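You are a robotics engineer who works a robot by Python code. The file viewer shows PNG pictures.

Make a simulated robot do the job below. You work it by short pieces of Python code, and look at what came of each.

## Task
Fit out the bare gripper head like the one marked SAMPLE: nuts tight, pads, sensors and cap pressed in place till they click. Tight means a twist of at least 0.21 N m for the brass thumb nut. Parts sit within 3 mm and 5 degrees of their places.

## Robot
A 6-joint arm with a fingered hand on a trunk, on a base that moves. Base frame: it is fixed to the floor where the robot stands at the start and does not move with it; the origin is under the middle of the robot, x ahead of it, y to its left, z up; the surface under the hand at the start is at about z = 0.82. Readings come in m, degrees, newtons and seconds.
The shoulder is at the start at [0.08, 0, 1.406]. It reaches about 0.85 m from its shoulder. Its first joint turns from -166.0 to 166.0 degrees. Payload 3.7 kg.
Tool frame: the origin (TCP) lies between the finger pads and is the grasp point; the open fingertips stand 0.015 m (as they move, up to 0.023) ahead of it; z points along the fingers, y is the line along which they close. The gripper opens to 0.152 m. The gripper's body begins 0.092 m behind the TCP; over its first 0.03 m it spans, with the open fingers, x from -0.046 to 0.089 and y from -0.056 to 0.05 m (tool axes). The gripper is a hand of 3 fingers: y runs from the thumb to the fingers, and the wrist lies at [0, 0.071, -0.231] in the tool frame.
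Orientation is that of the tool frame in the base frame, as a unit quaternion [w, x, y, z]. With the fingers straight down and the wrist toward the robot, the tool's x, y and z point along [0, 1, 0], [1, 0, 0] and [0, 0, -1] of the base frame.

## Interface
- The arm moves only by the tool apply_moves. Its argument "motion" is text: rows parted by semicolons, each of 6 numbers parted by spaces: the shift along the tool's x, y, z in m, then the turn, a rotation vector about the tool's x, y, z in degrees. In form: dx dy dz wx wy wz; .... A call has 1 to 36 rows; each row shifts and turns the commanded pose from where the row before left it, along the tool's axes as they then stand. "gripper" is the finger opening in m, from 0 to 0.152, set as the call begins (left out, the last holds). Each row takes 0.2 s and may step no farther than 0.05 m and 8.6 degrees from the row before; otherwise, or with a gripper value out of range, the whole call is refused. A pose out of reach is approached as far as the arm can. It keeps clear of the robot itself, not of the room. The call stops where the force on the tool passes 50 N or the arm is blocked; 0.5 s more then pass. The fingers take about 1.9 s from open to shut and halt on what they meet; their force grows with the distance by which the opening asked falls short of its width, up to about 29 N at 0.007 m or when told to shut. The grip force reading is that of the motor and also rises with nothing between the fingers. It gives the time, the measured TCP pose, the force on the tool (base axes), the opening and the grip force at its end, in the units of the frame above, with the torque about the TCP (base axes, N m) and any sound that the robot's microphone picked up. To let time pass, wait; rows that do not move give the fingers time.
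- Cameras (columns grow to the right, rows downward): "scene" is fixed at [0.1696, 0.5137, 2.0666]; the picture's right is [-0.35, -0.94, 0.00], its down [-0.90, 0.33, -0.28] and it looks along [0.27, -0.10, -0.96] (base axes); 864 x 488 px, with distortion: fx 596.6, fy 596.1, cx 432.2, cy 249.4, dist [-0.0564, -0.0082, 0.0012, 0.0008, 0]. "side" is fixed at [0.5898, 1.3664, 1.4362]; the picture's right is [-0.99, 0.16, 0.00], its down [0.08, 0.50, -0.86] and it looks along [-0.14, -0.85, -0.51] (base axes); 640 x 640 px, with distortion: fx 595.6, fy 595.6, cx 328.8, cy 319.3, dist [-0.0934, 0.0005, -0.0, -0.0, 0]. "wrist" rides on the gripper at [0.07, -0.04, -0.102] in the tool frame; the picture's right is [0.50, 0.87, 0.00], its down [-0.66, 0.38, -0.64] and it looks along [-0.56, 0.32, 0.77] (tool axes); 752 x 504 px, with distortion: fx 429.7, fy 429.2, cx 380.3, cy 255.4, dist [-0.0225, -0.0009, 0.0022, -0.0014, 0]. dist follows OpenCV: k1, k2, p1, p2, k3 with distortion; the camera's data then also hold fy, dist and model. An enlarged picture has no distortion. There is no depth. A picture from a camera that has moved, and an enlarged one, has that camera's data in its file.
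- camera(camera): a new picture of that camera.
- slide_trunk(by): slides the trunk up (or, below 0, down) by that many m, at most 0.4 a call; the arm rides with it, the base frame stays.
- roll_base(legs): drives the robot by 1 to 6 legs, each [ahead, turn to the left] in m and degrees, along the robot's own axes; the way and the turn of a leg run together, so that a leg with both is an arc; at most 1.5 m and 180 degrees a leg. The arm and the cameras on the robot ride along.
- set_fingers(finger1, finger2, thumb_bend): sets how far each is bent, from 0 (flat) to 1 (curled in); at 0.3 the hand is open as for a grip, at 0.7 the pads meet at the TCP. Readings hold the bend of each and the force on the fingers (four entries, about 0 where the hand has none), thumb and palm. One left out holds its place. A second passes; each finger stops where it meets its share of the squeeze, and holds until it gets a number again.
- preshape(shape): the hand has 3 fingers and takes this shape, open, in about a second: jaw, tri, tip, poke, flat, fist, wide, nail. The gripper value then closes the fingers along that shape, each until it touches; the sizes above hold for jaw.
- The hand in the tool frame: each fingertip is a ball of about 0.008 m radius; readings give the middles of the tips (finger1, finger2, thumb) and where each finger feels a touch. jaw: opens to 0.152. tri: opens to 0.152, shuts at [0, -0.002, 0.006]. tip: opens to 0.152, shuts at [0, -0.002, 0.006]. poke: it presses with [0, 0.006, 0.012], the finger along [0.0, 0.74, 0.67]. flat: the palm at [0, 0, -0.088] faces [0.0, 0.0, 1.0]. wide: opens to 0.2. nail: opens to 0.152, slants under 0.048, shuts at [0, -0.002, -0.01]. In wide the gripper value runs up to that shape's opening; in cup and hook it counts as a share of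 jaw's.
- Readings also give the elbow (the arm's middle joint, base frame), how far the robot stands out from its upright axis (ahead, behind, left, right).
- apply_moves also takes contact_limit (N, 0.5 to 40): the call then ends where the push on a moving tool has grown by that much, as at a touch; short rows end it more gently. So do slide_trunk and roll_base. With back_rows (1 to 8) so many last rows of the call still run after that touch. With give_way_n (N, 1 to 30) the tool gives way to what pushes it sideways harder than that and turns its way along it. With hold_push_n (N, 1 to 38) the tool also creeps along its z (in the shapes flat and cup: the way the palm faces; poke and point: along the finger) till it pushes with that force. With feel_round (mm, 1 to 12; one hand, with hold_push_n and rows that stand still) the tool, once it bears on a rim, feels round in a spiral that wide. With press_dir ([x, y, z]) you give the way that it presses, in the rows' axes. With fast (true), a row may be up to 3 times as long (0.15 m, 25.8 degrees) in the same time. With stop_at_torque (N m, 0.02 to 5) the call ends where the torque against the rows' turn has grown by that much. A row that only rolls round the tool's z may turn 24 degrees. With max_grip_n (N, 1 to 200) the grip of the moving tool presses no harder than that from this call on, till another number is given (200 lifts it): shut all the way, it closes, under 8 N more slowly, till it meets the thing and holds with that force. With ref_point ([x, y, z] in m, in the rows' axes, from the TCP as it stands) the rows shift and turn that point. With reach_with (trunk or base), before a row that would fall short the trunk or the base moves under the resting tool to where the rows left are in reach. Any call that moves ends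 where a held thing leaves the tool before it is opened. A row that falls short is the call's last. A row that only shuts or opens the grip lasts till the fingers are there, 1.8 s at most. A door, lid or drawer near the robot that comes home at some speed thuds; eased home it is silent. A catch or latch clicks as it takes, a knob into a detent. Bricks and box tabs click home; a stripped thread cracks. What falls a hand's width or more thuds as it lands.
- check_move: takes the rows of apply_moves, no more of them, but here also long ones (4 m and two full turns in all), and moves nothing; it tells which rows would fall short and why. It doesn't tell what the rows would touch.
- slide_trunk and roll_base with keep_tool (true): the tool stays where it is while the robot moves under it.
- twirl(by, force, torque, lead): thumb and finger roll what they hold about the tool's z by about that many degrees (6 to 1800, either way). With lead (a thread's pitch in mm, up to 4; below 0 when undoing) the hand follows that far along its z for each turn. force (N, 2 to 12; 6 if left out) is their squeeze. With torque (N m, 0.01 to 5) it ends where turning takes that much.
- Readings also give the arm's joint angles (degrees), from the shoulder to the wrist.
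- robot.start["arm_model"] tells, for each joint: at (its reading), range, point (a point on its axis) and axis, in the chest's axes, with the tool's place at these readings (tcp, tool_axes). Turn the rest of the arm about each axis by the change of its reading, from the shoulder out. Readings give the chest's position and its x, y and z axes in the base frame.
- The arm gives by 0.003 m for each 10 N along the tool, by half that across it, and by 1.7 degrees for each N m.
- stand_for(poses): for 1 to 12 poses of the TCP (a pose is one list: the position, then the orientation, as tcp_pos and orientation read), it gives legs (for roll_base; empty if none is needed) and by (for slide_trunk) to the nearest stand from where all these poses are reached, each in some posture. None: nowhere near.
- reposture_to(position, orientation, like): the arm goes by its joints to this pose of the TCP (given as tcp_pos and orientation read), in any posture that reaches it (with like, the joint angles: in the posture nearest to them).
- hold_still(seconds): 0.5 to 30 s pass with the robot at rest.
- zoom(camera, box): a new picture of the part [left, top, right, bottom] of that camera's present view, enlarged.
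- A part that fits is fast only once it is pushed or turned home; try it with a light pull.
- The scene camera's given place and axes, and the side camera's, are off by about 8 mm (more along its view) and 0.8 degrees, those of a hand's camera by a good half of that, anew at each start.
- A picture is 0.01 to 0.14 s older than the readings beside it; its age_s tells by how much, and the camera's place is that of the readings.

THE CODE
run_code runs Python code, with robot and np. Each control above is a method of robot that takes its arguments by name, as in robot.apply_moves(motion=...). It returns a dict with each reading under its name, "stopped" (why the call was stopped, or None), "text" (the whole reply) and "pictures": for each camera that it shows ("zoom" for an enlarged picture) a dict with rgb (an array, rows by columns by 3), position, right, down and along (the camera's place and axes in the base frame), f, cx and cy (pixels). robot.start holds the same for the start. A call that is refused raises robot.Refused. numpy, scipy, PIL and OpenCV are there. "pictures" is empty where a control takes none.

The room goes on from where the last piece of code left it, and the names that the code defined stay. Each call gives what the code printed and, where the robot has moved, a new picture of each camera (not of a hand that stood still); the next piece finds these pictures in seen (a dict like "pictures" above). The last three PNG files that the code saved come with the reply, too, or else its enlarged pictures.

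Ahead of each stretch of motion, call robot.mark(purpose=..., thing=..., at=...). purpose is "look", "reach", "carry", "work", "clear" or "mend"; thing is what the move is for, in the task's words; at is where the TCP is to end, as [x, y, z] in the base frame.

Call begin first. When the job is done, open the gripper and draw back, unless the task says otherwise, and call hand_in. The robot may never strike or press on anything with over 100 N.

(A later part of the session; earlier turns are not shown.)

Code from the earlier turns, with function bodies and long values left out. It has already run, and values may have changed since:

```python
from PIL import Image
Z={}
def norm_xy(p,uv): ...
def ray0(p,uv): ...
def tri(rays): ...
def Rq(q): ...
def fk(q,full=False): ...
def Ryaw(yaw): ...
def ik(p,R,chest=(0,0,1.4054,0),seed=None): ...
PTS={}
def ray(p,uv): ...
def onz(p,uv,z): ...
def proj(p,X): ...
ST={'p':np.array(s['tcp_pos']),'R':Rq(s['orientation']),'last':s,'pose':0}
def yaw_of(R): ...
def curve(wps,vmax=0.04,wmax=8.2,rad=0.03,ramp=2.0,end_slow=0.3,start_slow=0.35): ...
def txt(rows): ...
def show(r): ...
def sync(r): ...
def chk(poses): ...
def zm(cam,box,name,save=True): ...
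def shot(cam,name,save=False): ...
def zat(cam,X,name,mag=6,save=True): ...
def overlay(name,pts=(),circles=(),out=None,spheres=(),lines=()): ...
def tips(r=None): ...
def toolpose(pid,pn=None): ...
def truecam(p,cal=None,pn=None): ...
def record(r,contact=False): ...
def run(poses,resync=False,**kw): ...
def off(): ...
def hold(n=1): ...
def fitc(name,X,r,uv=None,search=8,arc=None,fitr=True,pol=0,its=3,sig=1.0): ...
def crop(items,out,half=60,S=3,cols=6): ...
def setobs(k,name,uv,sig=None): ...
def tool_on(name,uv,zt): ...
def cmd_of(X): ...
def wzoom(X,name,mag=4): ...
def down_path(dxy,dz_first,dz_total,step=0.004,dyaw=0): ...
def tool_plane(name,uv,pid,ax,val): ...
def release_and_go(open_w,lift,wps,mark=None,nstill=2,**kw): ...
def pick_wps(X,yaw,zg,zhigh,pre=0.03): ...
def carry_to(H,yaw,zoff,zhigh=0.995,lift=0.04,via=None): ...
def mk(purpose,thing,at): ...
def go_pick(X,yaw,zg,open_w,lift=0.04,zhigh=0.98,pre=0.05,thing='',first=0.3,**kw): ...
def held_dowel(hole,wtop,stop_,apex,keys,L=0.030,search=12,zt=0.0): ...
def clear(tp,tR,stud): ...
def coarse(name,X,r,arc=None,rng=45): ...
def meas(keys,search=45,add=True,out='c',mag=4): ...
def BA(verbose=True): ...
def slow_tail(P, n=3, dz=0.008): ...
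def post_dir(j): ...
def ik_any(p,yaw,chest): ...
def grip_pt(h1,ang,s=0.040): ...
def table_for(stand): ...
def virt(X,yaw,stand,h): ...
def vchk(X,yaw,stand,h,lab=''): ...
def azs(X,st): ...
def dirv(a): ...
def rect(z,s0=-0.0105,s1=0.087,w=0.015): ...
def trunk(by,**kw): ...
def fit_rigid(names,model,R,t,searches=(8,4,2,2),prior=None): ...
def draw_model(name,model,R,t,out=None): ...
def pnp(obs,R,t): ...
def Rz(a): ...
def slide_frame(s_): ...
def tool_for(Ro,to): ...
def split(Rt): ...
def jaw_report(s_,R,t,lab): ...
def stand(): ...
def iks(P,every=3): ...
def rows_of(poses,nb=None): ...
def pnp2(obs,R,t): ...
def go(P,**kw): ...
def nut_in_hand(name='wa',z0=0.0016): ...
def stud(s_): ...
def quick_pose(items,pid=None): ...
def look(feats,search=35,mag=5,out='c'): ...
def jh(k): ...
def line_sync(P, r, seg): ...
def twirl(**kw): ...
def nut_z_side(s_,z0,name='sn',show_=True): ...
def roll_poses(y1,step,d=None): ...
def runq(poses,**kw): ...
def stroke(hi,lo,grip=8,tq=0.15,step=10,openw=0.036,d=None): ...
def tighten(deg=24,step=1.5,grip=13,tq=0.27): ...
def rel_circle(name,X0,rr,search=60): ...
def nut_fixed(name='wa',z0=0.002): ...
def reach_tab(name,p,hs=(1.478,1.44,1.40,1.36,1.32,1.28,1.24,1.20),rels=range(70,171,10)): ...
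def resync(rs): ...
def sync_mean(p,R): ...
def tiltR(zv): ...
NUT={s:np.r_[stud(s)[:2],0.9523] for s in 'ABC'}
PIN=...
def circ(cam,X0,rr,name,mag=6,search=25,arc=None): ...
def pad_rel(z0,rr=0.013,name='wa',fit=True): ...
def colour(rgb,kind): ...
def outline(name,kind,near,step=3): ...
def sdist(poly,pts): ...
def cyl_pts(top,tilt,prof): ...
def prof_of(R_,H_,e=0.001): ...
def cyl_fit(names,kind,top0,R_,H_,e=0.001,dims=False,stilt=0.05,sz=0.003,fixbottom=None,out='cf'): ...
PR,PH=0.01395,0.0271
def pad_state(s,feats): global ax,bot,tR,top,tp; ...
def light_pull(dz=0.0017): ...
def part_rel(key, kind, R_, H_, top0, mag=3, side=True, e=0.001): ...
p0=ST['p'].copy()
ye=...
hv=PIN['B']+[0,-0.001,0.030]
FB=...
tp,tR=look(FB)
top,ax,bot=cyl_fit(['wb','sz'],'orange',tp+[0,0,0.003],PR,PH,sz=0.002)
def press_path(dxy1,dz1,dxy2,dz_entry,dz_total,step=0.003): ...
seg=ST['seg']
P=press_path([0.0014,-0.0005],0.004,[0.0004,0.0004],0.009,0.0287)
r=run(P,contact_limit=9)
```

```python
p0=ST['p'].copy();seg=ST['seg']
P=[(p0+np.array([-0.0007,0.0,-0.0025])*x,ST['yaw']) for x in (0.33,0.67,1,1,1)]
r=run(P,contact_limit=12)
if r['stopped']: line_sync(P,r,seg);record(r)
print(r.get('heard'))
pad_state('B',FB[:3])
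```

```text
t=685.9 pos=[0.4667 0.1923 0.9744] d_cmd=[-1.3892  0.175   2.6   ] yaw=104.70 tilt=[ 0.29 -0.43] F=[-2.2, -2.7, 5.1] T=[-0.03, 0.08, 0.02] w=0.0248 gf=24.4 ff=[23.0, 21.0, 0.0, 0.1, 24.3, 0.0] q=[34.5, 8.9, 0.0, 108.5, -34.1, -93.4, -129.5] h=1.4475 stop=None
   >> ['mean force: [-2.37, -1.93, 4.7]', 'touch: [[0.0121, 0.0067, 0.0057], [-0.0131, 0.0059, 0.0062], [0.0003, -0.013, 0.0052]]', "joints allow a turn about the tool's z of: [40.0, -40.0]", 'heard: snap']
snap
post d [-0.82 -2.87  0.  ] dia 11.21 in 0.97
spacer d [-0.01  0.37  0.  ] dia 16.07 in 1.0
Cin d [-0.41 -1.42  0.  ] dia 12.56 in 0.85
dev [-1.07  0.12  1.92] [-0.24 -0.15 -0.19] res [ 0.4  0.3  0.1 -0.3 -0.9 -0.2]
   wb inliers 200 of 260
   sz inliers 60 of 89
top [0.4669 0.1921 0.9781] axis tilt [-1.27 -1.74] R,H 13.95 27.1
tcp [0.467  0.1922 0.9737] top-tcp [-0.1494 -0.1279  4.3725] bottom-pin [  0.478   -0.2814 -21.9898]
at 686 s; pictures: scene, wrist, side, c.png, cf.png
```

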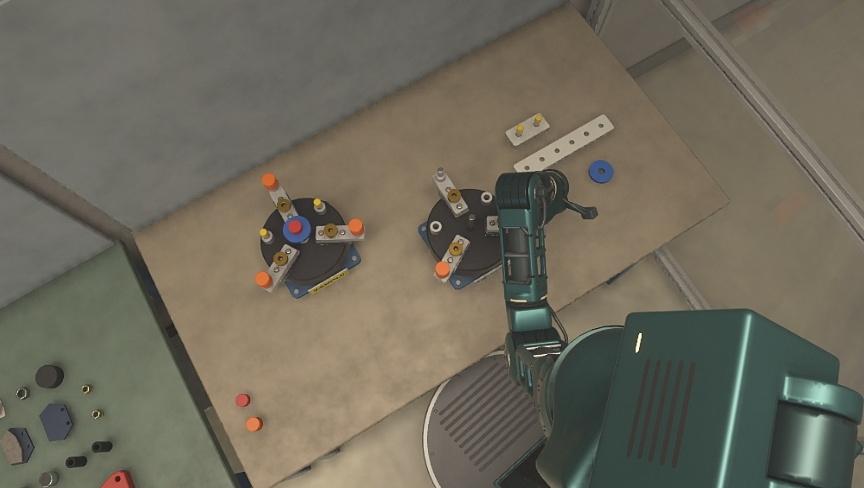

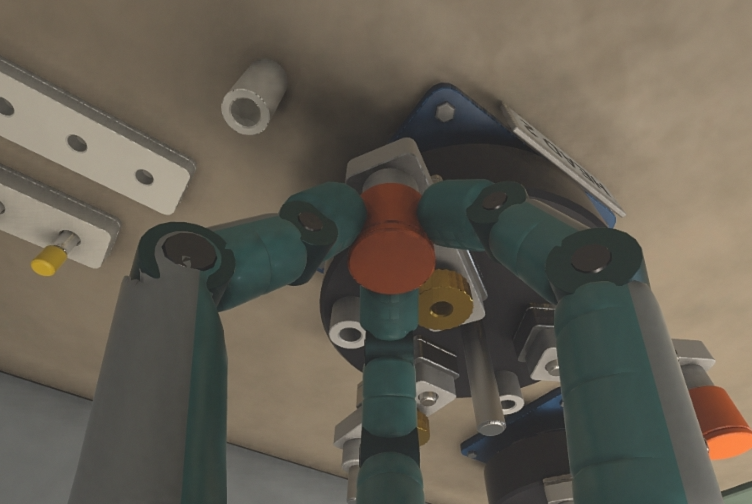

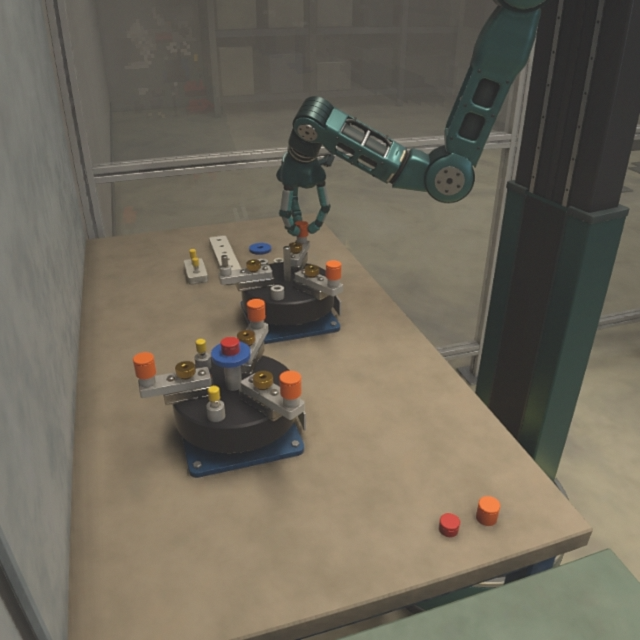

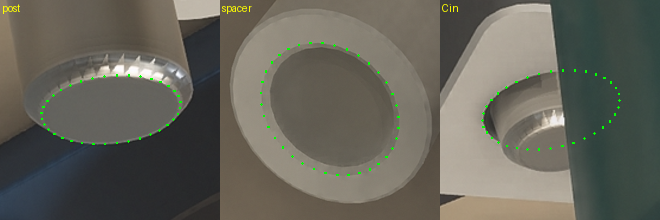

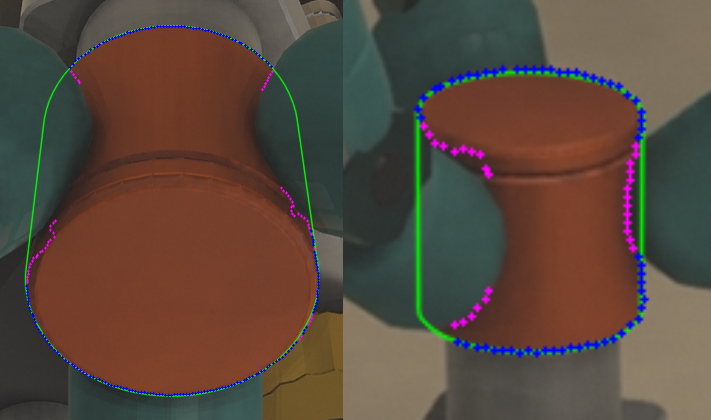

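```python
r=light_pull(0.0039)
zat('side',PIN['B'],'sz',6,False)
cyl_fit(['sz'],'orange',top,PR,PH,sz=0.002,stilt=1e-3)
c=stand()
hs=(1.447,1.42,1.39,1.36,1.33,1.30,1.27,1.24,1.21)
reach_tab('pad3',np.r_[PTS['pad3'][:2],0.843],hs)
reach_tab('pinA',np.r_[PIN['A'][:2],1.015],hs)
reach_tab('sen1',np.r_[PTS['sen1'][:2],0.87],hs)
reach_tab('sen2',np.r_[PTS['sen2'][:2],0.87],hs)
reach_tab('S1',np.r_[PTS['S1'][:2],1.01],hs)
reach_tab('S2',np.r_[PTS['S2'][:2],1.01],hs)
reach_tab('spacer',np.r_[PTS['spacer'][:2],0.868],hs)
reach_tab('disc',np.r_[PTS['disc'][:2],0.835],hs)
reach_tab('cap',np.r_[PTS['cap'][:2],0.836],hs)
reach_tab('post',np.r_[PTS['post'][:2],1.035],hs)
```

```text
t=687.4 pos=[0.4667 0.1923 0.9748] d_cmd=[-1.3892  0.175  -0.9   ] yaw=104.70 tilt=[ 0.16 -0.33] F=[-1.0, -2.0, -1.8] T=[0.0, 0.04, 0.04] w=0.0247 gf=24.3 ff=[22.4, 20.7, 0.0, 0.0, 24.1, 0.0] q=[34.5, 8.9, 0.0, 108.7, -34.0, -93.7, -129.7] h=1.4461 stop=None
   >> ['mean force: [-1.33, -2.48, -1.84]', 'touch: [[0.0126, 0.007, 0.0059], [-0.0131, 0.0066, 0.0049], [-0.0005, -0.0129, 0.0045]]', "joints allow a turn about the tool's z of: [40.0, -40.0]"]
mean force [-1.33, -2.48, -1.84]
   sz inliers 59 of 90
top [0.467  0.1906 0.9775] axis tilt [-0. -0.] R,H 13.95 27.1
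pad3 az 71.0 dist 0.541
   1.447 [(231, 21), (241, 27)]
   1.42 [(211, 30), (221, 37), (231, 41), (241, 43)]
   1.39 [(191, 29), (201, 39), (211, 45), (221, 49), (231, 52), (241, 54)]
   1.36 [(171, 15), (181, 35), (191, 44), (201, 50), (211, 55), (221, 58), (231, 61), (241, 62)]
   1.33 [(161, 24), (171, 38), (181, 46), (191, 53), (201, 58), (211, 62), (221, 65), (231, 67), (241, 69)]
   1.3 [(151, 25), (161, 38), (171, 47), (181, 54), (191, 59), (201, 64), (211, 68), (221, 71), (231, 73), (241, 74)]
   1.27 [(141, 25), (151, 38), (161, 47), (171, 54), (181, 60), (191, 65), (201, 69), (211, 72), (221, 75), (231, 77), (241, 78)]
   1.24 [(141, 36), (151, 45), (161, 52), (171, 59), (181, 64), (191, 69), (201, 73), (211, 76), (221, 79), (231, 81), (241, 82)]
   1.21 [(151, 50), (161, 57), (171, 63), (181, 68), (191, 72), (201, 76), (211, 80), (221, 82), (231, 84), (241, 85)]
pinA az -3.0 dist 0.504
   1.447 [(77, 60), (87, 65), (97, 70), (107, 74), (117, 78), (127, 82), (137, 85), (147, 87), (157, 89), (167, 90)]
   1.42 [(87, 69), (97, 74), (107, 78), (117, 82), (127, 85), (137, 88), (147, 90), (157, 92), (167, 93)]
   1.39 [(87, 73), (97, 77), (107, 81), (117, 85), (127, 88), (137, 91), (147, 94), (157, 95), (167, 96)]
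   1.36 [(97, 80), (107, 84), (117, 88), (127, 91), (137, 94), (147, 96), (157, 98), (167, 99)]
   1.33 [(107, 86), (117, 90), (127, 93), (137, 96), (147, 98), (157, 100), (167, 101)]
   1.3 [(117, 91), (127, 94), (137, 97), (147, 99), (157, 101)]
   1.27 [(127, 95), (137, 98), (147, 100), (157, 102)]
   1.24 [(137, 98), (147, 100), (157, 102)]
   1.21 []
sen1 az -27.2 dist 0.658
   1.447 []
   1.42 []
   1.39 []
   1.36 []
   1.33 []
   1.3 []
   1.27 []
   1.24 [(133, 17), (143, 26)]
   1.21 [(123, 19), (133, 30), (143, 34)]
sen2 az -23.6 dist 0.629
   1.447 []
   1.42 []
   1.39 []
   1.36 []
   1.33 [(136, 17), (146, 26)]
   1.3 [(126, 29), (136, 35), (146, 38)]
   1.27 [(116, 31), (126, 39), (136, 43), (146, 45)]
   1.24 [(106, 29), (116, 39), (126, 45), (136, 48), (146, 51)]
   1.21 [(96, 21), (106, 36), (116, 44), (126, 49), (136, 52), (146, 54)]
S1 az -13.3 dist 0.442
   1.447 [(77, 85), (87, 89), (97, 92), (107, 95), (117, 98), (127, 101), (137, 103), (147, 104), (157, 105)]
   1.42 [(87, 92), (97, 96), (107, 99), (117, 102), (127, 104), (137, 106), (147, 108), (157, 108)]
   1.39 [(97, 99), (107, 102), (117, 105), (127, 107), (137, 109), (147, 111), (157, 112)]
   1.36 [(107, 104), (117, 107), (127, 110), (137, 112), (147, 113), (157, 114)]
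   1.33 [(117, 109), (127, 112), (137, 114), (147, 115)]
   1.3 [(127, 113), (137, 115), (147, 117)]
   1.27 []
   1.24 []
   1.21 []
S2 az 2.9 dist 0.41
   1.447 [(103, 97), (113, 101), (123, 103), (133, 106), (143, 108), (153, 110), (163, 112), (173, 112)]
   1.42 [(113, 104), (123, 107), (133, 109), (143, 112), (153, 113), (163, 115), (173, 116)]
   1.39 [(123, 110), (133, 112), (143, 115), (153, 117), (163, 118), (173, 119)]
   1.36 [(133, 115), (143, 117), (153, 119), (163, 121)]
   1.33 [(143, 119), (153, 121), (163, 123)]
   1.3 []
   1.27 []
   1.24 []
   1.21 []
spacer az -28.8 dist 0.445
   1.447 [(41, 43), (51, 49), (61, 55), (71, 59), (81, 64), (91, 68), (101, 71), (111, 74), (121, 76), (131, 78), (141, 79)]
   1.42 [(41, 53), (51, 58), (61, 63), (71, 67), (81, 71), (91, 75), (101, 78), (111, 80), (121, 83), (131, 84), (141, 85)]
   1.39 [(41, 61), (51, 66), (61, 70), (71, 74), (81, 78), (91, 81), (101, 84), (111, 87), (121, 89), (131, 90), (141, 91)]
   1.36 [(51, 72), (61, 76), (71, 80), (81, 83), (91, 87), (101, 90), (111, 92), (121, 94), (131, 96), (141, 96)]
   1.33 [(61, 81), (71, 85), (81, 88), (91, 91), (101, 94), (111, 97), (121, 99), (131, 100), (141, 101)]
   1.3 [(61, 85), (71, 89), (81, 92), (91, 96), (101, 98), (111, 101), (121, 103), (131, 104), (141, 105)]
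   1.27 [(71, 93), (81, 96), (91, 99), (101, 102), (111, 104), (121, 106), (131, 108), (141, 109)]
   1.24 [(81, 99), (91, 102), (101, 105), (111, 107), (121, 109), (131, 111), (141, 112)]
   1.21 [(91, 104), (101, 107), (111, 110), (121, 112), (131, 113)]
disc az -42.9 dist 0.58
   1.447 []
   1.42 []
   1.39 [(117, 20), (127, 26)]
   1.36 [(97, 27), (107, 35), (117, 40), (127, 43)]
   1.33 [(77, 18), (87, 34), (97, 42), (107, 47), (117, 50), (127, 52)]
   1.3 [(67, 23), (77, 37), (87, 45), (97, 50), (107, 55), (117, 57), (127, 59)]
   1.27 [(57, 22), (67, 37), (77, 46), (87, 52), (97, 57), (107, 60), (117, 63), (127, 65)]
   1.24 [(57, 35), (67, 45), (77, 52), (87, 57), (97, 62), (107, 65), (117, 68), (127, 69)]
   1.21 [(47, 31), (57, 42), (67, 50), (77, 56), (87, 62), (97, 66), (107, 69), (117, 71), (127, 73)]
cap az 66.0 dist 0.57
   1.447 []
   1.42 []
   1.39 [(216, 22), (226, 30), (236, 34)]
   1.36 [(196, 23), (206, 34), (216, 41), (226, 44), (236, 47)]
   1.33 [(186, 30), (196, 40), (206, 46), (216, 50), (226, 53), (236, 55)]
   1.3 [(176, 32), (186, 42), (196, 49), (206, 54), (216, 58), (226, 60), (236, 62)]
   1.27 [(166, 31), (176, 42), (186, 50), (196, 55), (206, 60), (216, 63), (226, 66), (236, 67)]
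   1.24 [(156, 28), (166, 41), (176, 49), (186, 55), (196, 60), (206, 65), (216, 68), (226, 70), (236, 71)]
   1.21 [(146, 22), (156, 37), (166, 47), (176, 54), (186, 60), (196, 64), (206, 68), (216, 71), (226, 74), (236, 75)]
post az -6.9 dist 0.387
   1.447 [(103, 109), (113, 112), (123, 114), (133, 116), (143, 118), (153, 120), (163, 120)]
   1.42 [(113, 115), (123, 117), (133, 119), (143, 121), (153, 123), (163, 123)]
   1.39 [(123, 120), (133, 122), (143, 124), (153, 125)]
   1.36 [(143, 126), (153, 128)]
   1.33 []
   1.3 []
   1.27 []
   1.24 []
   1.21 []
at 687 s; pictures: scene, wrist, side, cf.png
```

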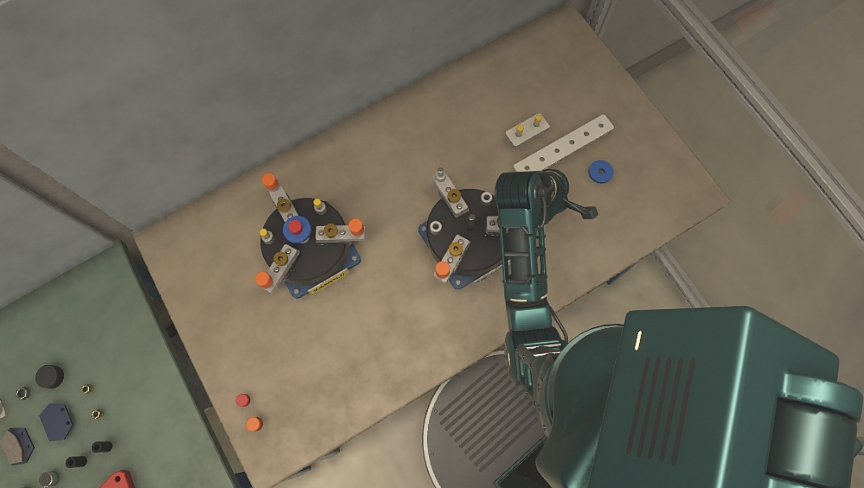

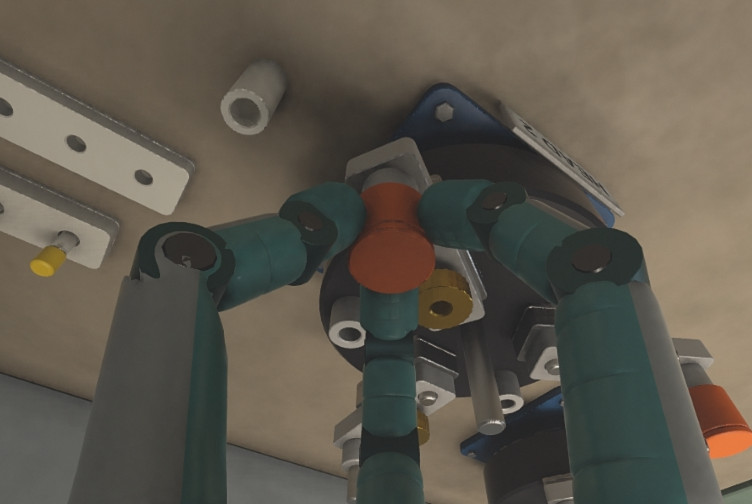

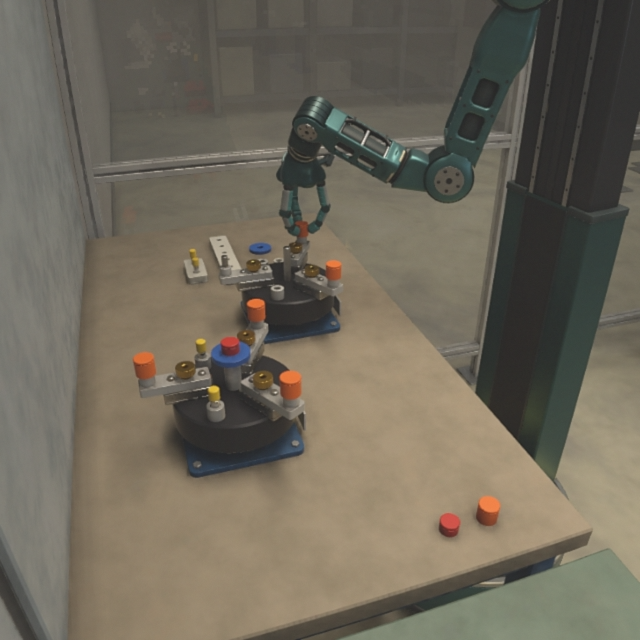

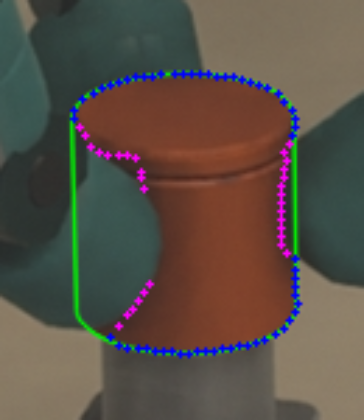

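```python
pd=np.r_[0.3004,0.8641,0.8463];hv=pd+[0,0,0.030];drop=0.066;p0=ST['p'].copy()
P=hold(3)+curve([(np.r_[p0[:2],1.014],ST['yaw']+6,0.014),(np.r_[0.445,0.36,1.018],150,0.06),(np.r_[0.38,0.60,1.0],192,0.08),(hv+[0,0,drop],226)],vmax=0.042)
print(len(P));chk(P);iks(P,2)
mk('reach','orange pad 3',hv)
r=go(P,gripper=0.044)
r=trunk(-drop)
rel=part_rel('pad3','orange',PR,PH,pd)
```

```text
24
24 rows; every row is in reach
fingertips at the last pose, as now bent (base frame): [[0.308, 0.849, 0.936], [0.284, 0.871, 0.936], [0.316, 0.879, 0.937]]
[0.4681 0.1921 0.9757] 105.0 [  34.5    9.3    0.   108.6  -33.7  -94.  -130.2] 0.0
[0.4681 0.1921 0.9757] 105.0 [  34.5    9.3    0.   108.6  -33.7  -94.  -130.2] 0.0
[0.4675 0.1967 1.0132] 111.9 [  34.6   10.5    0.   115.8  -31.   -98.  -139.8] 0.0
[0.4582 0.2638 1.0157] 127.6 [  25.1    5.2    0.   123.6  -28.   -97.8 -145.4] 0.0
[0.4488 0.3316 1.0172] 143.4 [  14.     1.8    0.   128.3  -25.5  -97.3 -149.2] 0.0
[0.432  0.408  1.0144] 158.4 [  -0.1   -0.5    0.   130.3  -24.9  -96.6 -149.7] 0.0
[0.411  0.4855 1.0086] 172.0 [ -14.8   -0.3    0.   128.6  -25.5  -95.7 -148.2] 0.0
[0.39   0.563  1.0025] 185.4 [ -27.6    2.8    0.   123.4  -25.1  -93.5 -147.8] 0.0
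[0.368  0.6396 0.991 ] 197.0 [ -37.8    7.7    0.   114.4  -24.3  -89.3 -147.1] 0.0
[0.3453 0.7151 0.9749] 206.8 [ -45.6   14.1    0.   101.6  -23.4  -82.8 -146.1] 0.0
[0.3226 0.7905 0.9584] 216.5 [ -51.5   22.3    0.    85.2  -21.9  -73.9 -146.3] 0.0
[0.3038 0.8528 0.9448] 224.5 [ -55.1   31.2    0.    67.2  -20.7  -63.8 -147. ] 0.0
[0.3004 0.8641 0.9423] 226.0 [ -55.7   33.1    0.    63.1  -20.6  -61.5 -147.1] 0.0
t=693.4 pos=[0.3038 0.8663 0.9413] d_cmd=[ 3.4  2.2 -1. ] yaw=225.95 tilt=[0.26 0.02] F=[0.0, 0.1, 0.6] T=[-0.01, -0.04, 0.02] w=0.0455 gf=0.1 ff=[0.0, 0.0, 0.0, 0.1, 0.0, 0.0] q=[-55.5, 33.5, 0.0, 62.1, -21.0, -60.8, -146.9] h=1.4468 stop=None
   >> ["joints allow a turn about the tool's z of: [50.0, -20.0]"]
t=694.7 pos=[0.3034 0.8664 0.876 ] d_cmd=[ 3.   2.3 -0.8] yaw=225.84 tilt=[0.3  0.13] F=[-0.3, 0.2, 0.6] T=[0.02, 0.0, 0.0] w=0.0455 gf=0.0 ff=[0.1, 0.1, 0.1, 0.1, 0.0, 0.0] q=[-55.5, 33.4, 0.0, 62.2, -21.0, -60.7, -146.8] h=1.3813 stop=None
   wb inliers 112 of 150
top [0.2972 0.8614 0.8461] axis tilt [-0.  0.] R,H 13.95 27.1
rel [ -3.18  -2.66 -30.13]
at 695 s; pictures: scene, wrist, side, cf.png
```

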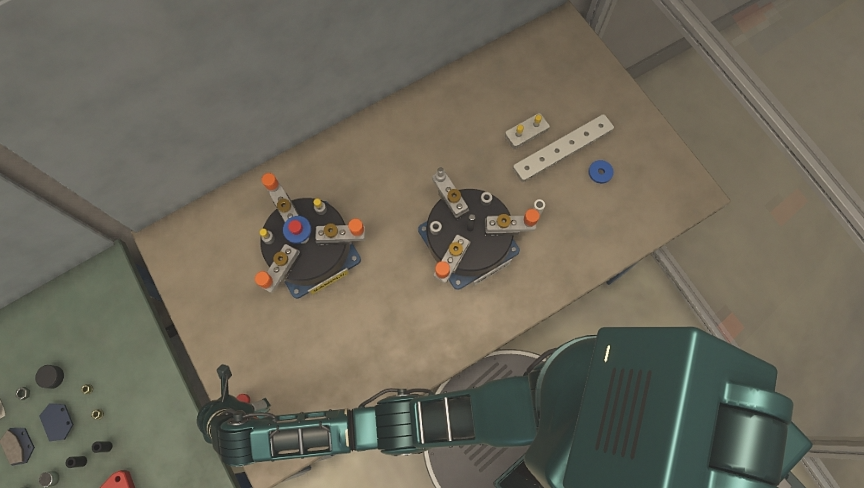

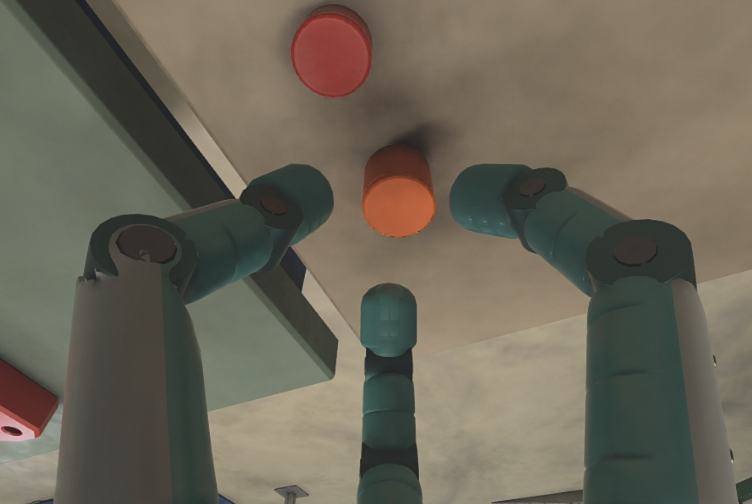

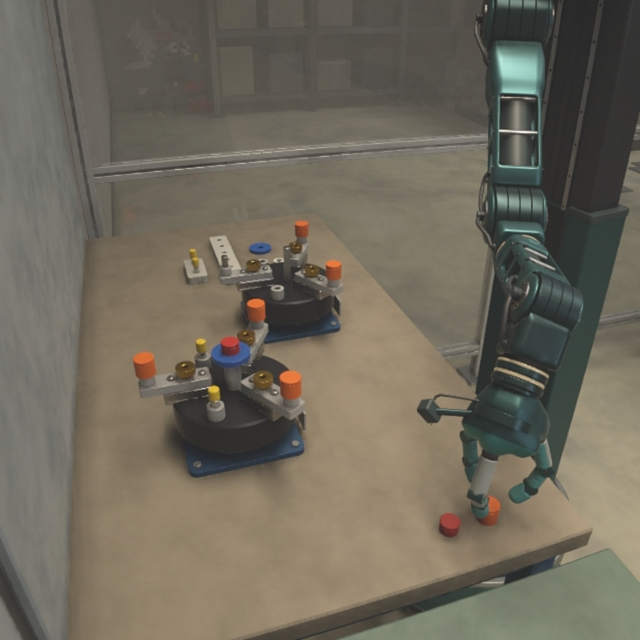

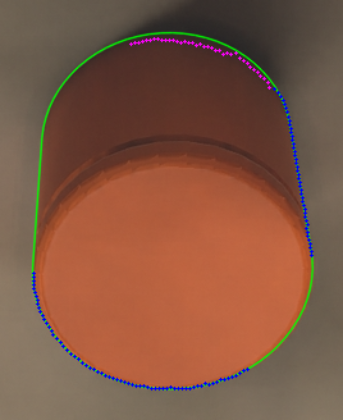

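```python
zat('side',PTS['cap'],'a1',6,False)
tc,_,_=cyl_fit(['a1'],'red',PTS['cap']+[0,0,0.001],0.0125,0.016,dims=True,stilt=1e-4,fixbottom=0.8192,out='cal')
P=down_path([-0.0031,-0.0026],0.014,0.0325,step=0.007)
r=go(P,contact_limit=4)
assert not r['stopped']
rel=part_rel('pad3','orange',PR,PH,np.r_[ST['p'][:2],0.8463])
assert np.linalg.norm(rel[:2])<0.003
p0=ST['p'].copy();dd=np.r_[rel[:2],0]
P=[(p0+dd*min(1,(i+1)/2),ST['yaw']) for i in range(7)]
r=run(P,gripper=0.0,max_grip_n=24)
hv=PIN['A']+[-0.0005,-0.001,0.030];p0=ST['p'].copy()
P=slow_tail(curve([(np.r_[p0[:2],0.885],224,0.03),(np.r_[0.36,0.72,0.99],204,0.06),(np.r_[0.47,0.50,1.025],168,0.08),(np.r_[hv[:2],1.02],136,0.014),(hv,135)],vmax=0.042),n=4,dz=0.008)
print(len(P));chk(P);iks(P,2)
```

```text
a1 inliers 104 of 141
top [0.3557 0.8741 0.8363] axis tilt [-0. -0.] R,H 12.92 17.09
t=696.4 pos=[0.3007 0.8634 0.8431] d_cmd=[ 3.4  1.9 -1.2] yaw=225.84 tilt=[0.3  0.13] F=[0.0, 0.4, -0.1] T=[0.01, -0.01, 0.01] w=0.0455 gf=0.0 ff=[0.1, 0.0, 0.0, 0.0, 0.1, 0.0] q=[-55.7, 33.4, 0.0, 55.0, -22.9, -54.2, -143.4] h=1.3814 stop=None
   >> ["joints allow a turn about the tool's z of: [40.0, -20.0]"]
   wb inliers 242 of 301
top [0.2965 0.8621 0.8463] axis tilt [-0. -0.] R,H 13.95 27.1
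rel [-0.81  0.57  2.79]
t=699.0 pos=[0.3002 0.865  0.8419] d_cmd=[ 3.7144  2.9314 -2.4   ] yaw=225.84 tilt=[0.3  0.13] F=[-0.3, 0.3, -0.1] T=[-0.02, -0.03, 0.01] w=0.0254 gf=24.0 ff=[20.3, 20.7, 0.1, 0.1, 21.8, 0.0] q=[-55.8, 33.4, 0.0, 54.9, -23.0, -54.1, -143.2] h=1.3814 stop=None
   >> ['mean force: [0.0, 0.34, 0.12]', 'touch: [[0.0112, 0.0073, 0.0052], [-0.0144, 0.0074, 0.0043], [-0.0009, -0.0124, 0.0053]]', "joints allow a turn about the tool's z of: [40.0, -20.0]"]
24
24 rows; every row is in reach
fingertips at the last pose, as now bent (base frame): [[0.609, 0.321, 0.998], [0.633, 0.345, 0.998], [0.64, 0.313, 0.998]]
[0.2965 0.8621 0.8583] 225.3 [ -56.1   32.6    0.    59.9  -22.   -58.4 -144.3] 0.0
[0.3113 0.8289 0.9095] 219.3 [ -54.    28.1    0.    78.9  -21.8  -73.3 -146.4] 0.0
[0.3384 0.7684 0.9542] 210.8 [ -49.1   23.3    0.    97.3  -22.9  -87.1 -148.5] 0.0
[0.3682 0.704  0.9902] 201.3 [ -42.4   20.5    0.   110.9  -24.7  -97.9 -150.8] 0.0
[0.4033 0.6335 1.0038] 189.8 [ -33.2   17.7    0.   119.3  -26.5 -103.7 -151.7] 0.0
[0.4387 0.5627 1.015 ] 178.3 [ -22.2   16.7    0.   124.2  -27.3 -107.4 -153.3] 0.0
[0.4792 0.4943 1.0229] 166.8 [ -10.1   18.1    0.   124.2  -27.1 -108.4 -154.3] 0.0
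[0.5301 0.4327 1.0231] 155.7 [   1.1   22.1    0.   117.1  -26.6 -105.6 -152.9] 0.0
[0.5833 0.3731 1.0214] 144.8 [  10.2   28.2    0.   105.4  -27.1 -101.1 -149.1] 0.0
[0.6259 0.3254 1.0149] 135.8 [  16.1   34.     0.    92.4  -28.3  -96.  -143.6] 0.0
[0.6263 0.325  1.0082] 135.0 [  16.1   33.7    0.    91.5  -28.6  -95.1 -142.4] 0.0
[0.6263 0.325  1.004 ] 135.0 [  16.1   33.3    0.    91.1  -28.6  -94.5 -142.1] 0.0
[0.6263 0.325  1.003 ] 135.0 [  16.1   33.3    0.    91.   -28.6  -94.3 -142. ] 0.0
at 699 s; pictures: scene, wrist, side, cal.png, cf.png
```

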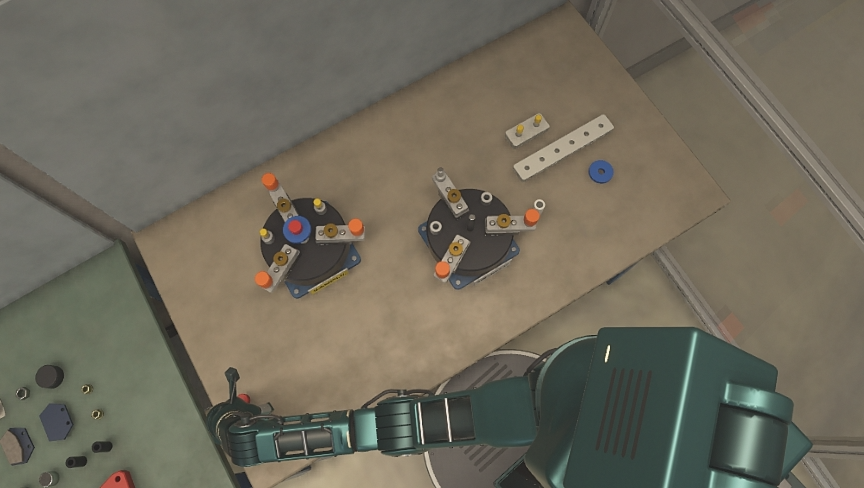

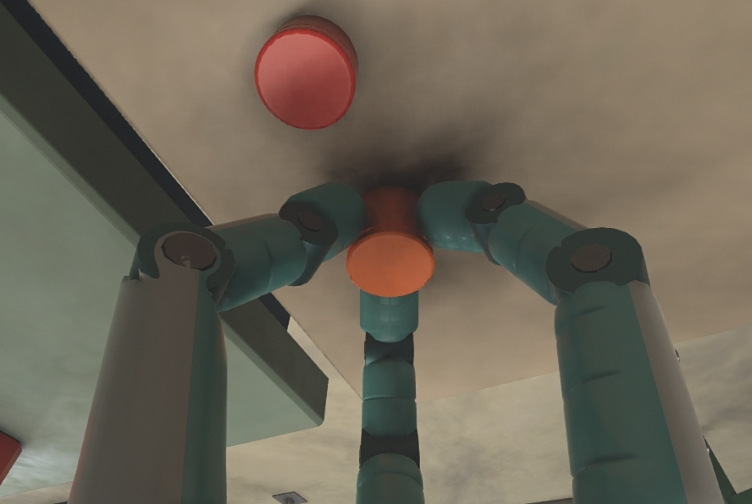

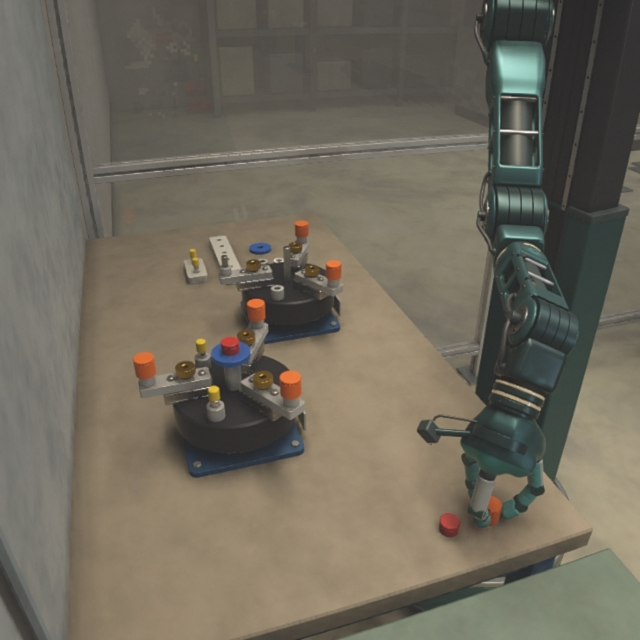

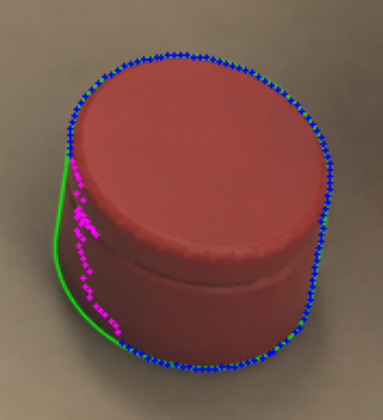

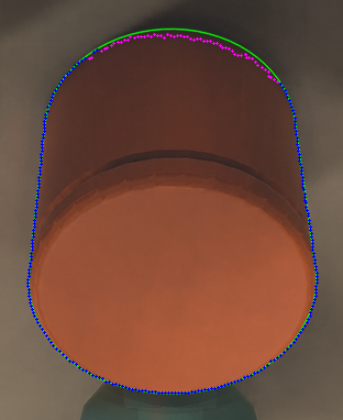

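```python
mk('carry','orange pad 3',hv)
r=go(P)
FA=[('nutA',NUT['A'],0.00513,None,0.3),('Aout',jh('A_out'),0.00628,[(170,10)],0.4),('S2',PTS['S2'],0.01147,None,0.4),('post',PTS['post'],0.00573,None,0.4),('pinb',np.r_[PIN['A'][:2],0.9512],0.006,[(190,350)],0.3)]
for f in FA: print(f[0],proj(dict(Z['wr1'],pose=ST['pose']),f[1]))
tp,tR=look(FA)
zm('wrist',[278,160,504,312],'wb',False);zat('side',PIN['A']+[0,0,0.015],'sz',6,False)
top,ax,bot=cyl_fit(['wb','sz'],'orange',tp+[0,0,0.004],PR,PH,sz=0.002)
print('tcp',tp,'top-tcp',(top-tp)*1000,'bottom-pin',(bot-PIN['A'])*1000)
INH=tR.T@(top-tp)
```

```text
t=704.0 pos=[0.6262 0.3253 1.0025] d_cmd=[-0.1187  0.3312 -0.5   ] yaw=134.77 tilt=[ 0.09 -0.21] F=[0.6, -0.3, 0.5] T=[0.01, 0.0, -0.01] w=0.0255 gf=23.4 ff=[19.9, 22.2, 0.0, 0.0, 21.9, 0.0] q=[15.9, 33.1, 0.0, 91.2, -29.0, -94.4, -141.8] h=1.3814 stop=None
   >> ['touch: [[0.0113, 0.0057, 0.0054], [-0.0143, 0.0085, 0.005], [-0.0005, -0.0142, 0.0052]]', "joints allow a turn about the tool's z of: [50.0, -30.0]"]
nutA [519.2705 126.5903]
Aout [457.7558 129.6443]
S2 [592.0244 187.5238]
post [749.4977  75.1098]
pinb [388.26   176.2347]
nutA d [ 0.31 -0.42  0.  ] dia 10.31 in 1.0
Aout d [ 0.35 -0.03  0.  ] dia 12.56 in 1.0
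S2 d [-0.36  0.18  0.  ] dia 23.08 in 0.95
post d [ 0.41 -0.79  0.  ] dia 11.38 in 0.69
pinb d [0.01 0.08 0.  ] dia 12.0 in 0.94
dev [-0.2   0.23 -0.09] [-0.16 -0.03 -0.19] res [ 0.5  0.5  0.4 -0.3 -0.6 -0.5  0.4  0.6 -0.6 -0.2]
   wb inliers 209 of 243
   sz inliers 61 of 80
top [0.6272 0.3265 1.0074] axis tilt [ 0.18 -0.54] R,H 13.95 27.1
tcp [0.6261 0.3252 1.0029] top-tcp [1.0665 1.2888 4.5127] bottom-pin [0.2828 0.7782 7.3278]
at 704 s; pictures: scene, wrist, side, c.png, cf.png
```

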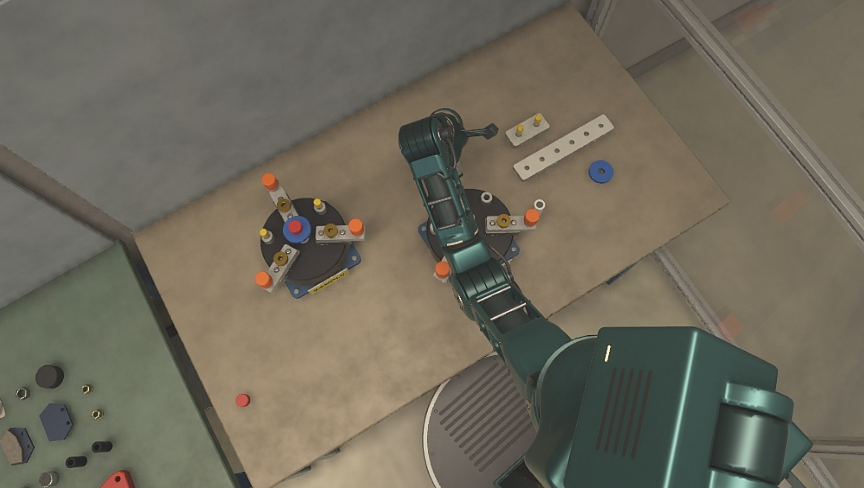

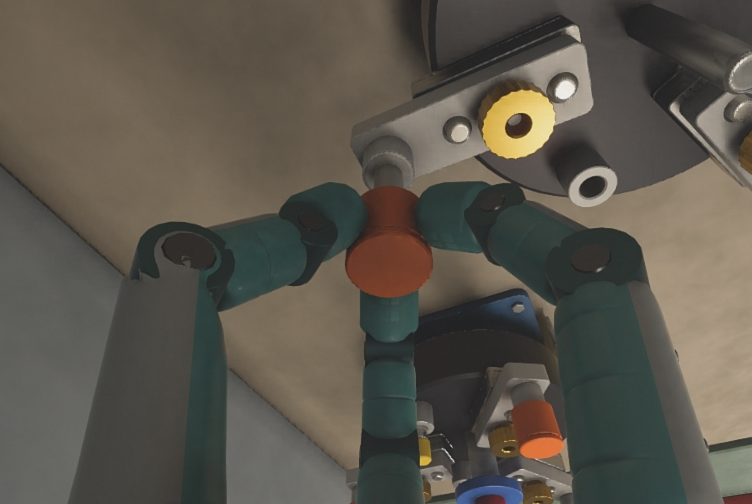

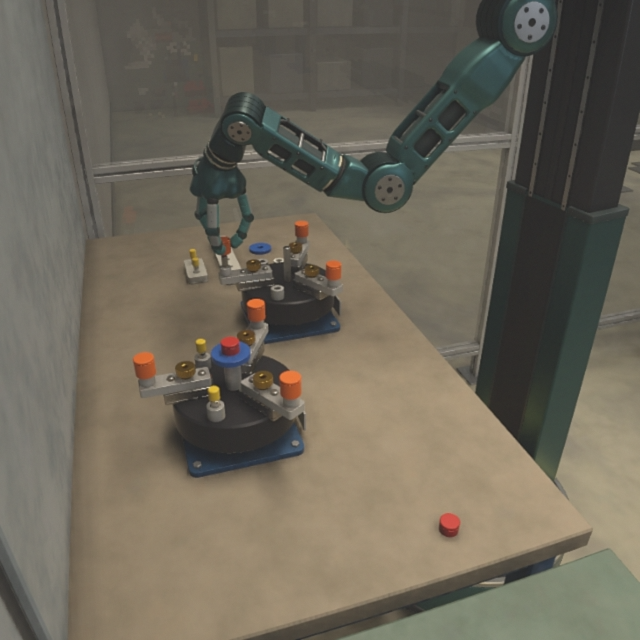

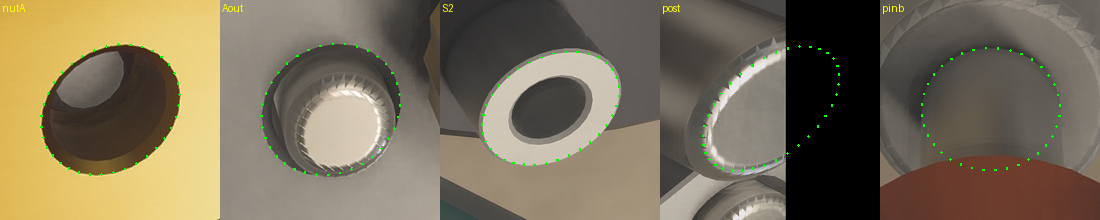

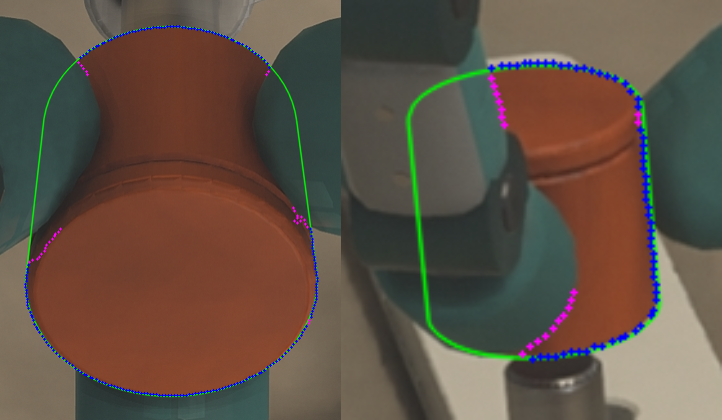

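```python
seg=ST['seg']
P=press_path([-0.0003,-0.0007],0.004,[0,0],0.009,0.0318)
mk('work','orange pad 3',np.r_[PIN['A'][:2],0.9735])
r=run(P,contact_limit=12)
if r['stopped']: line_sync(P,r,seg);record(r)
pad_state('A',FA[:3])
```

```text
t=706.9 pos=[0.6269 0.3242 0.973 ] d_cmd=[ 0.8813 -0.0688  1.8   ] yaw=134.82 tilt=[ 0.24 -0.27] F=[-1.9, -0.5, 3.0] T=[-0.02, -0.03, 0.03] w=0.0259 gf=24.0 ff=[18.7, 20.7, 0.1, 0.0, 19.4, 0.0] q=[16.0, 31.0, 0.0, 88.1, -28.9, -89.6, -139.3] h=1.3822 stop=None
   >> ['touch: [[0.0109, 0.0069, 0.005], [-0.0133, 0.008, 0.0051], [-0.0017, -0.0146, 0.0047]]', "joints allow a turn about the tool's z of: [50.0, -30.0]", 'heard: snap']
nutA d [ 0.95 -1.63  0.  ] dia 10.16 in 1.0
Aout d [ 0.62 -0.98  0.  ] dia 12.56 in 0.91
S2 d [ 0.61 -1.21  0.  ] dia 22.88 in 0.96
dev [-0.44  0.35  1.51] [-0.17 -0.12 -0.12] res [ 0.6  0.9  0.3 -0.4 -0.4 -0.3]
   wb inliers 193 of 256
   sz inliers 48 of 77
top [0.6264 0.3248 0.978 ] axis tilt [-0.25 -2.5 ] R,H 13.95 27.1
tcp [0.6256 0.3246 0.9727] top-tcp [0.8011 0.2191 5.2831] bottom-pin [ -0.3191   0.0489 -22.0808]
at 707 s; pictures: scene, wrist, side, c.png, cf.png
```

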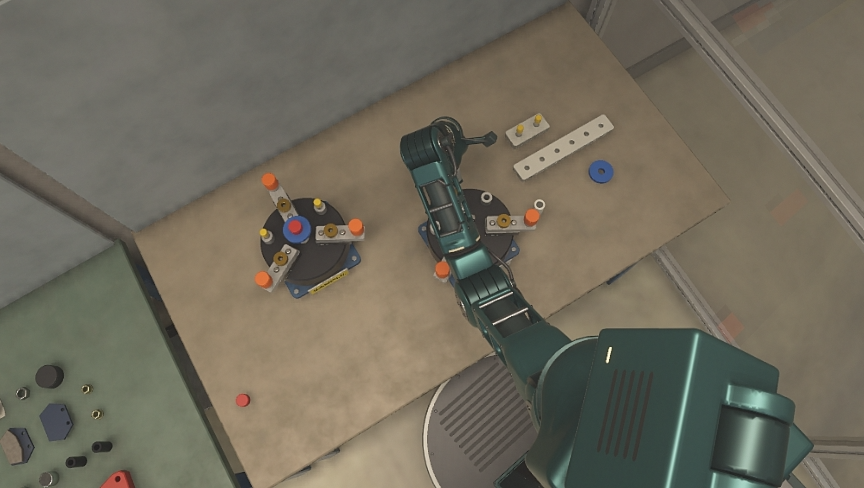

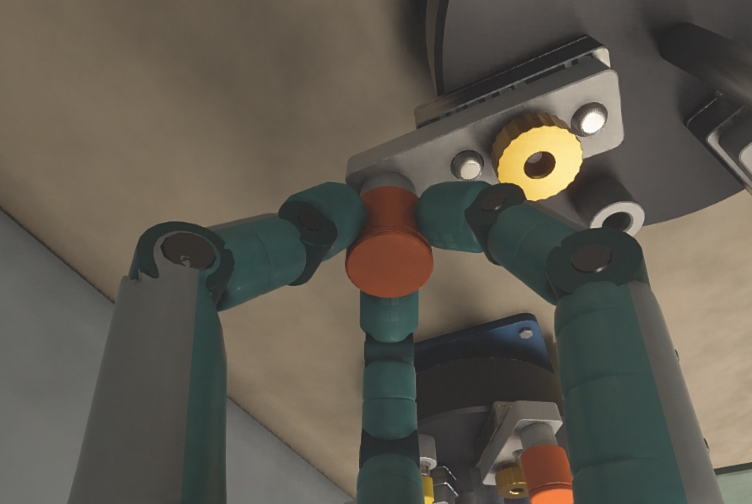

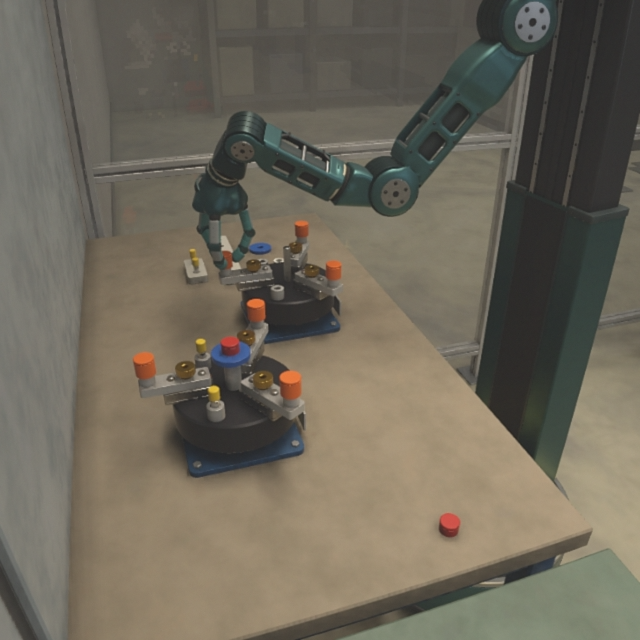

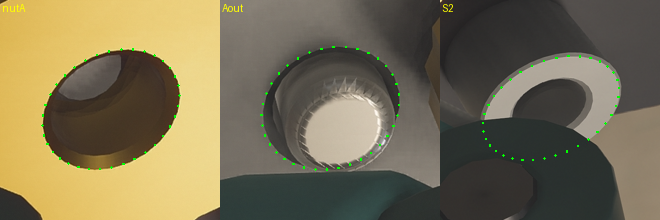

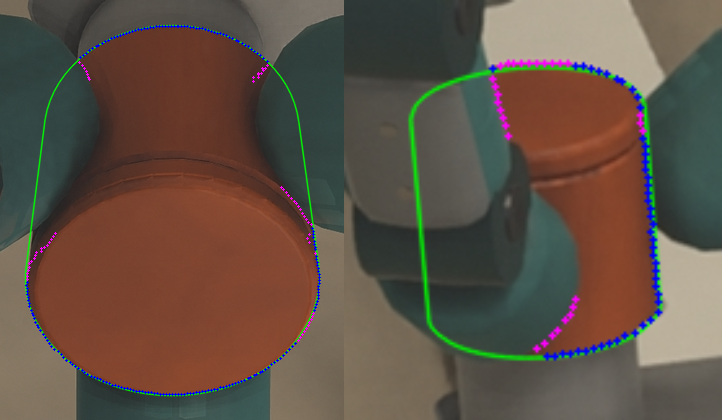

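```python
r=light_pull(0.0036)
zat('side',PIN['A'],'sz',6,False)
cyl_fit(['sz'],'orange',top,PR,PH,sz=0.002,stilt=1e-3)
a=zat('side',(PTS['sen1']+PTS['sen2'])/2-[0,0,0.02],'s1',6,False)['rgb'][170:470,170:470]
b=zat('side',PTS['sm_sen2']-[0,0,0.015],'s2',6,False)['rgb'][170:470,170:470]
Image.fromarray(np.hstack([a,b])).resize((1500,750),Image.BICUBIC).save('sens.png')
zat('scene',(PTS['sen1']+PTS['sen2'])/2-[0,0,0.02],'s3',6)
```

```text
t=708.4 pos=[0.6269 0.3243 0.9735] d_cmd=[ 0.8813  0.0312 -1.3   ] yaw=134.77 tilt=[ 0.04 -0.11] F=[-0.7, -0.2, -1.7] T=[0.0, -0.01, 0.02] w=0.0259 gf=17.3 ff=[14.4, 17.0, 0.0, 0.0, 15.4, 0.0] q=[16.0, 31.0, 0.0, 88.3, -28.8, -89.9, -139.5] h=1.3813 stop=None
   >> ['mean force: [-0.6, -0.76, -2.0]', 'touch: [[0.0114, 0.0071, 0.0046], [-0.0133, 0.0076, 0.0045], [-0.0007, -0.0143, 0.0047]]', "joints allow a turn about the tool's z of: [50.0, -30.0]"]
mean force [-0.6, -0.76, -2.0]
   sz inliers 61 of 78
top [0.6268 0.324  0.9777] axis tilt [ 0. -0.] R,H 13.95 27.1
at 708 s; pictures: scene, wrist, side, cf.png, sens.png, s3.png
```

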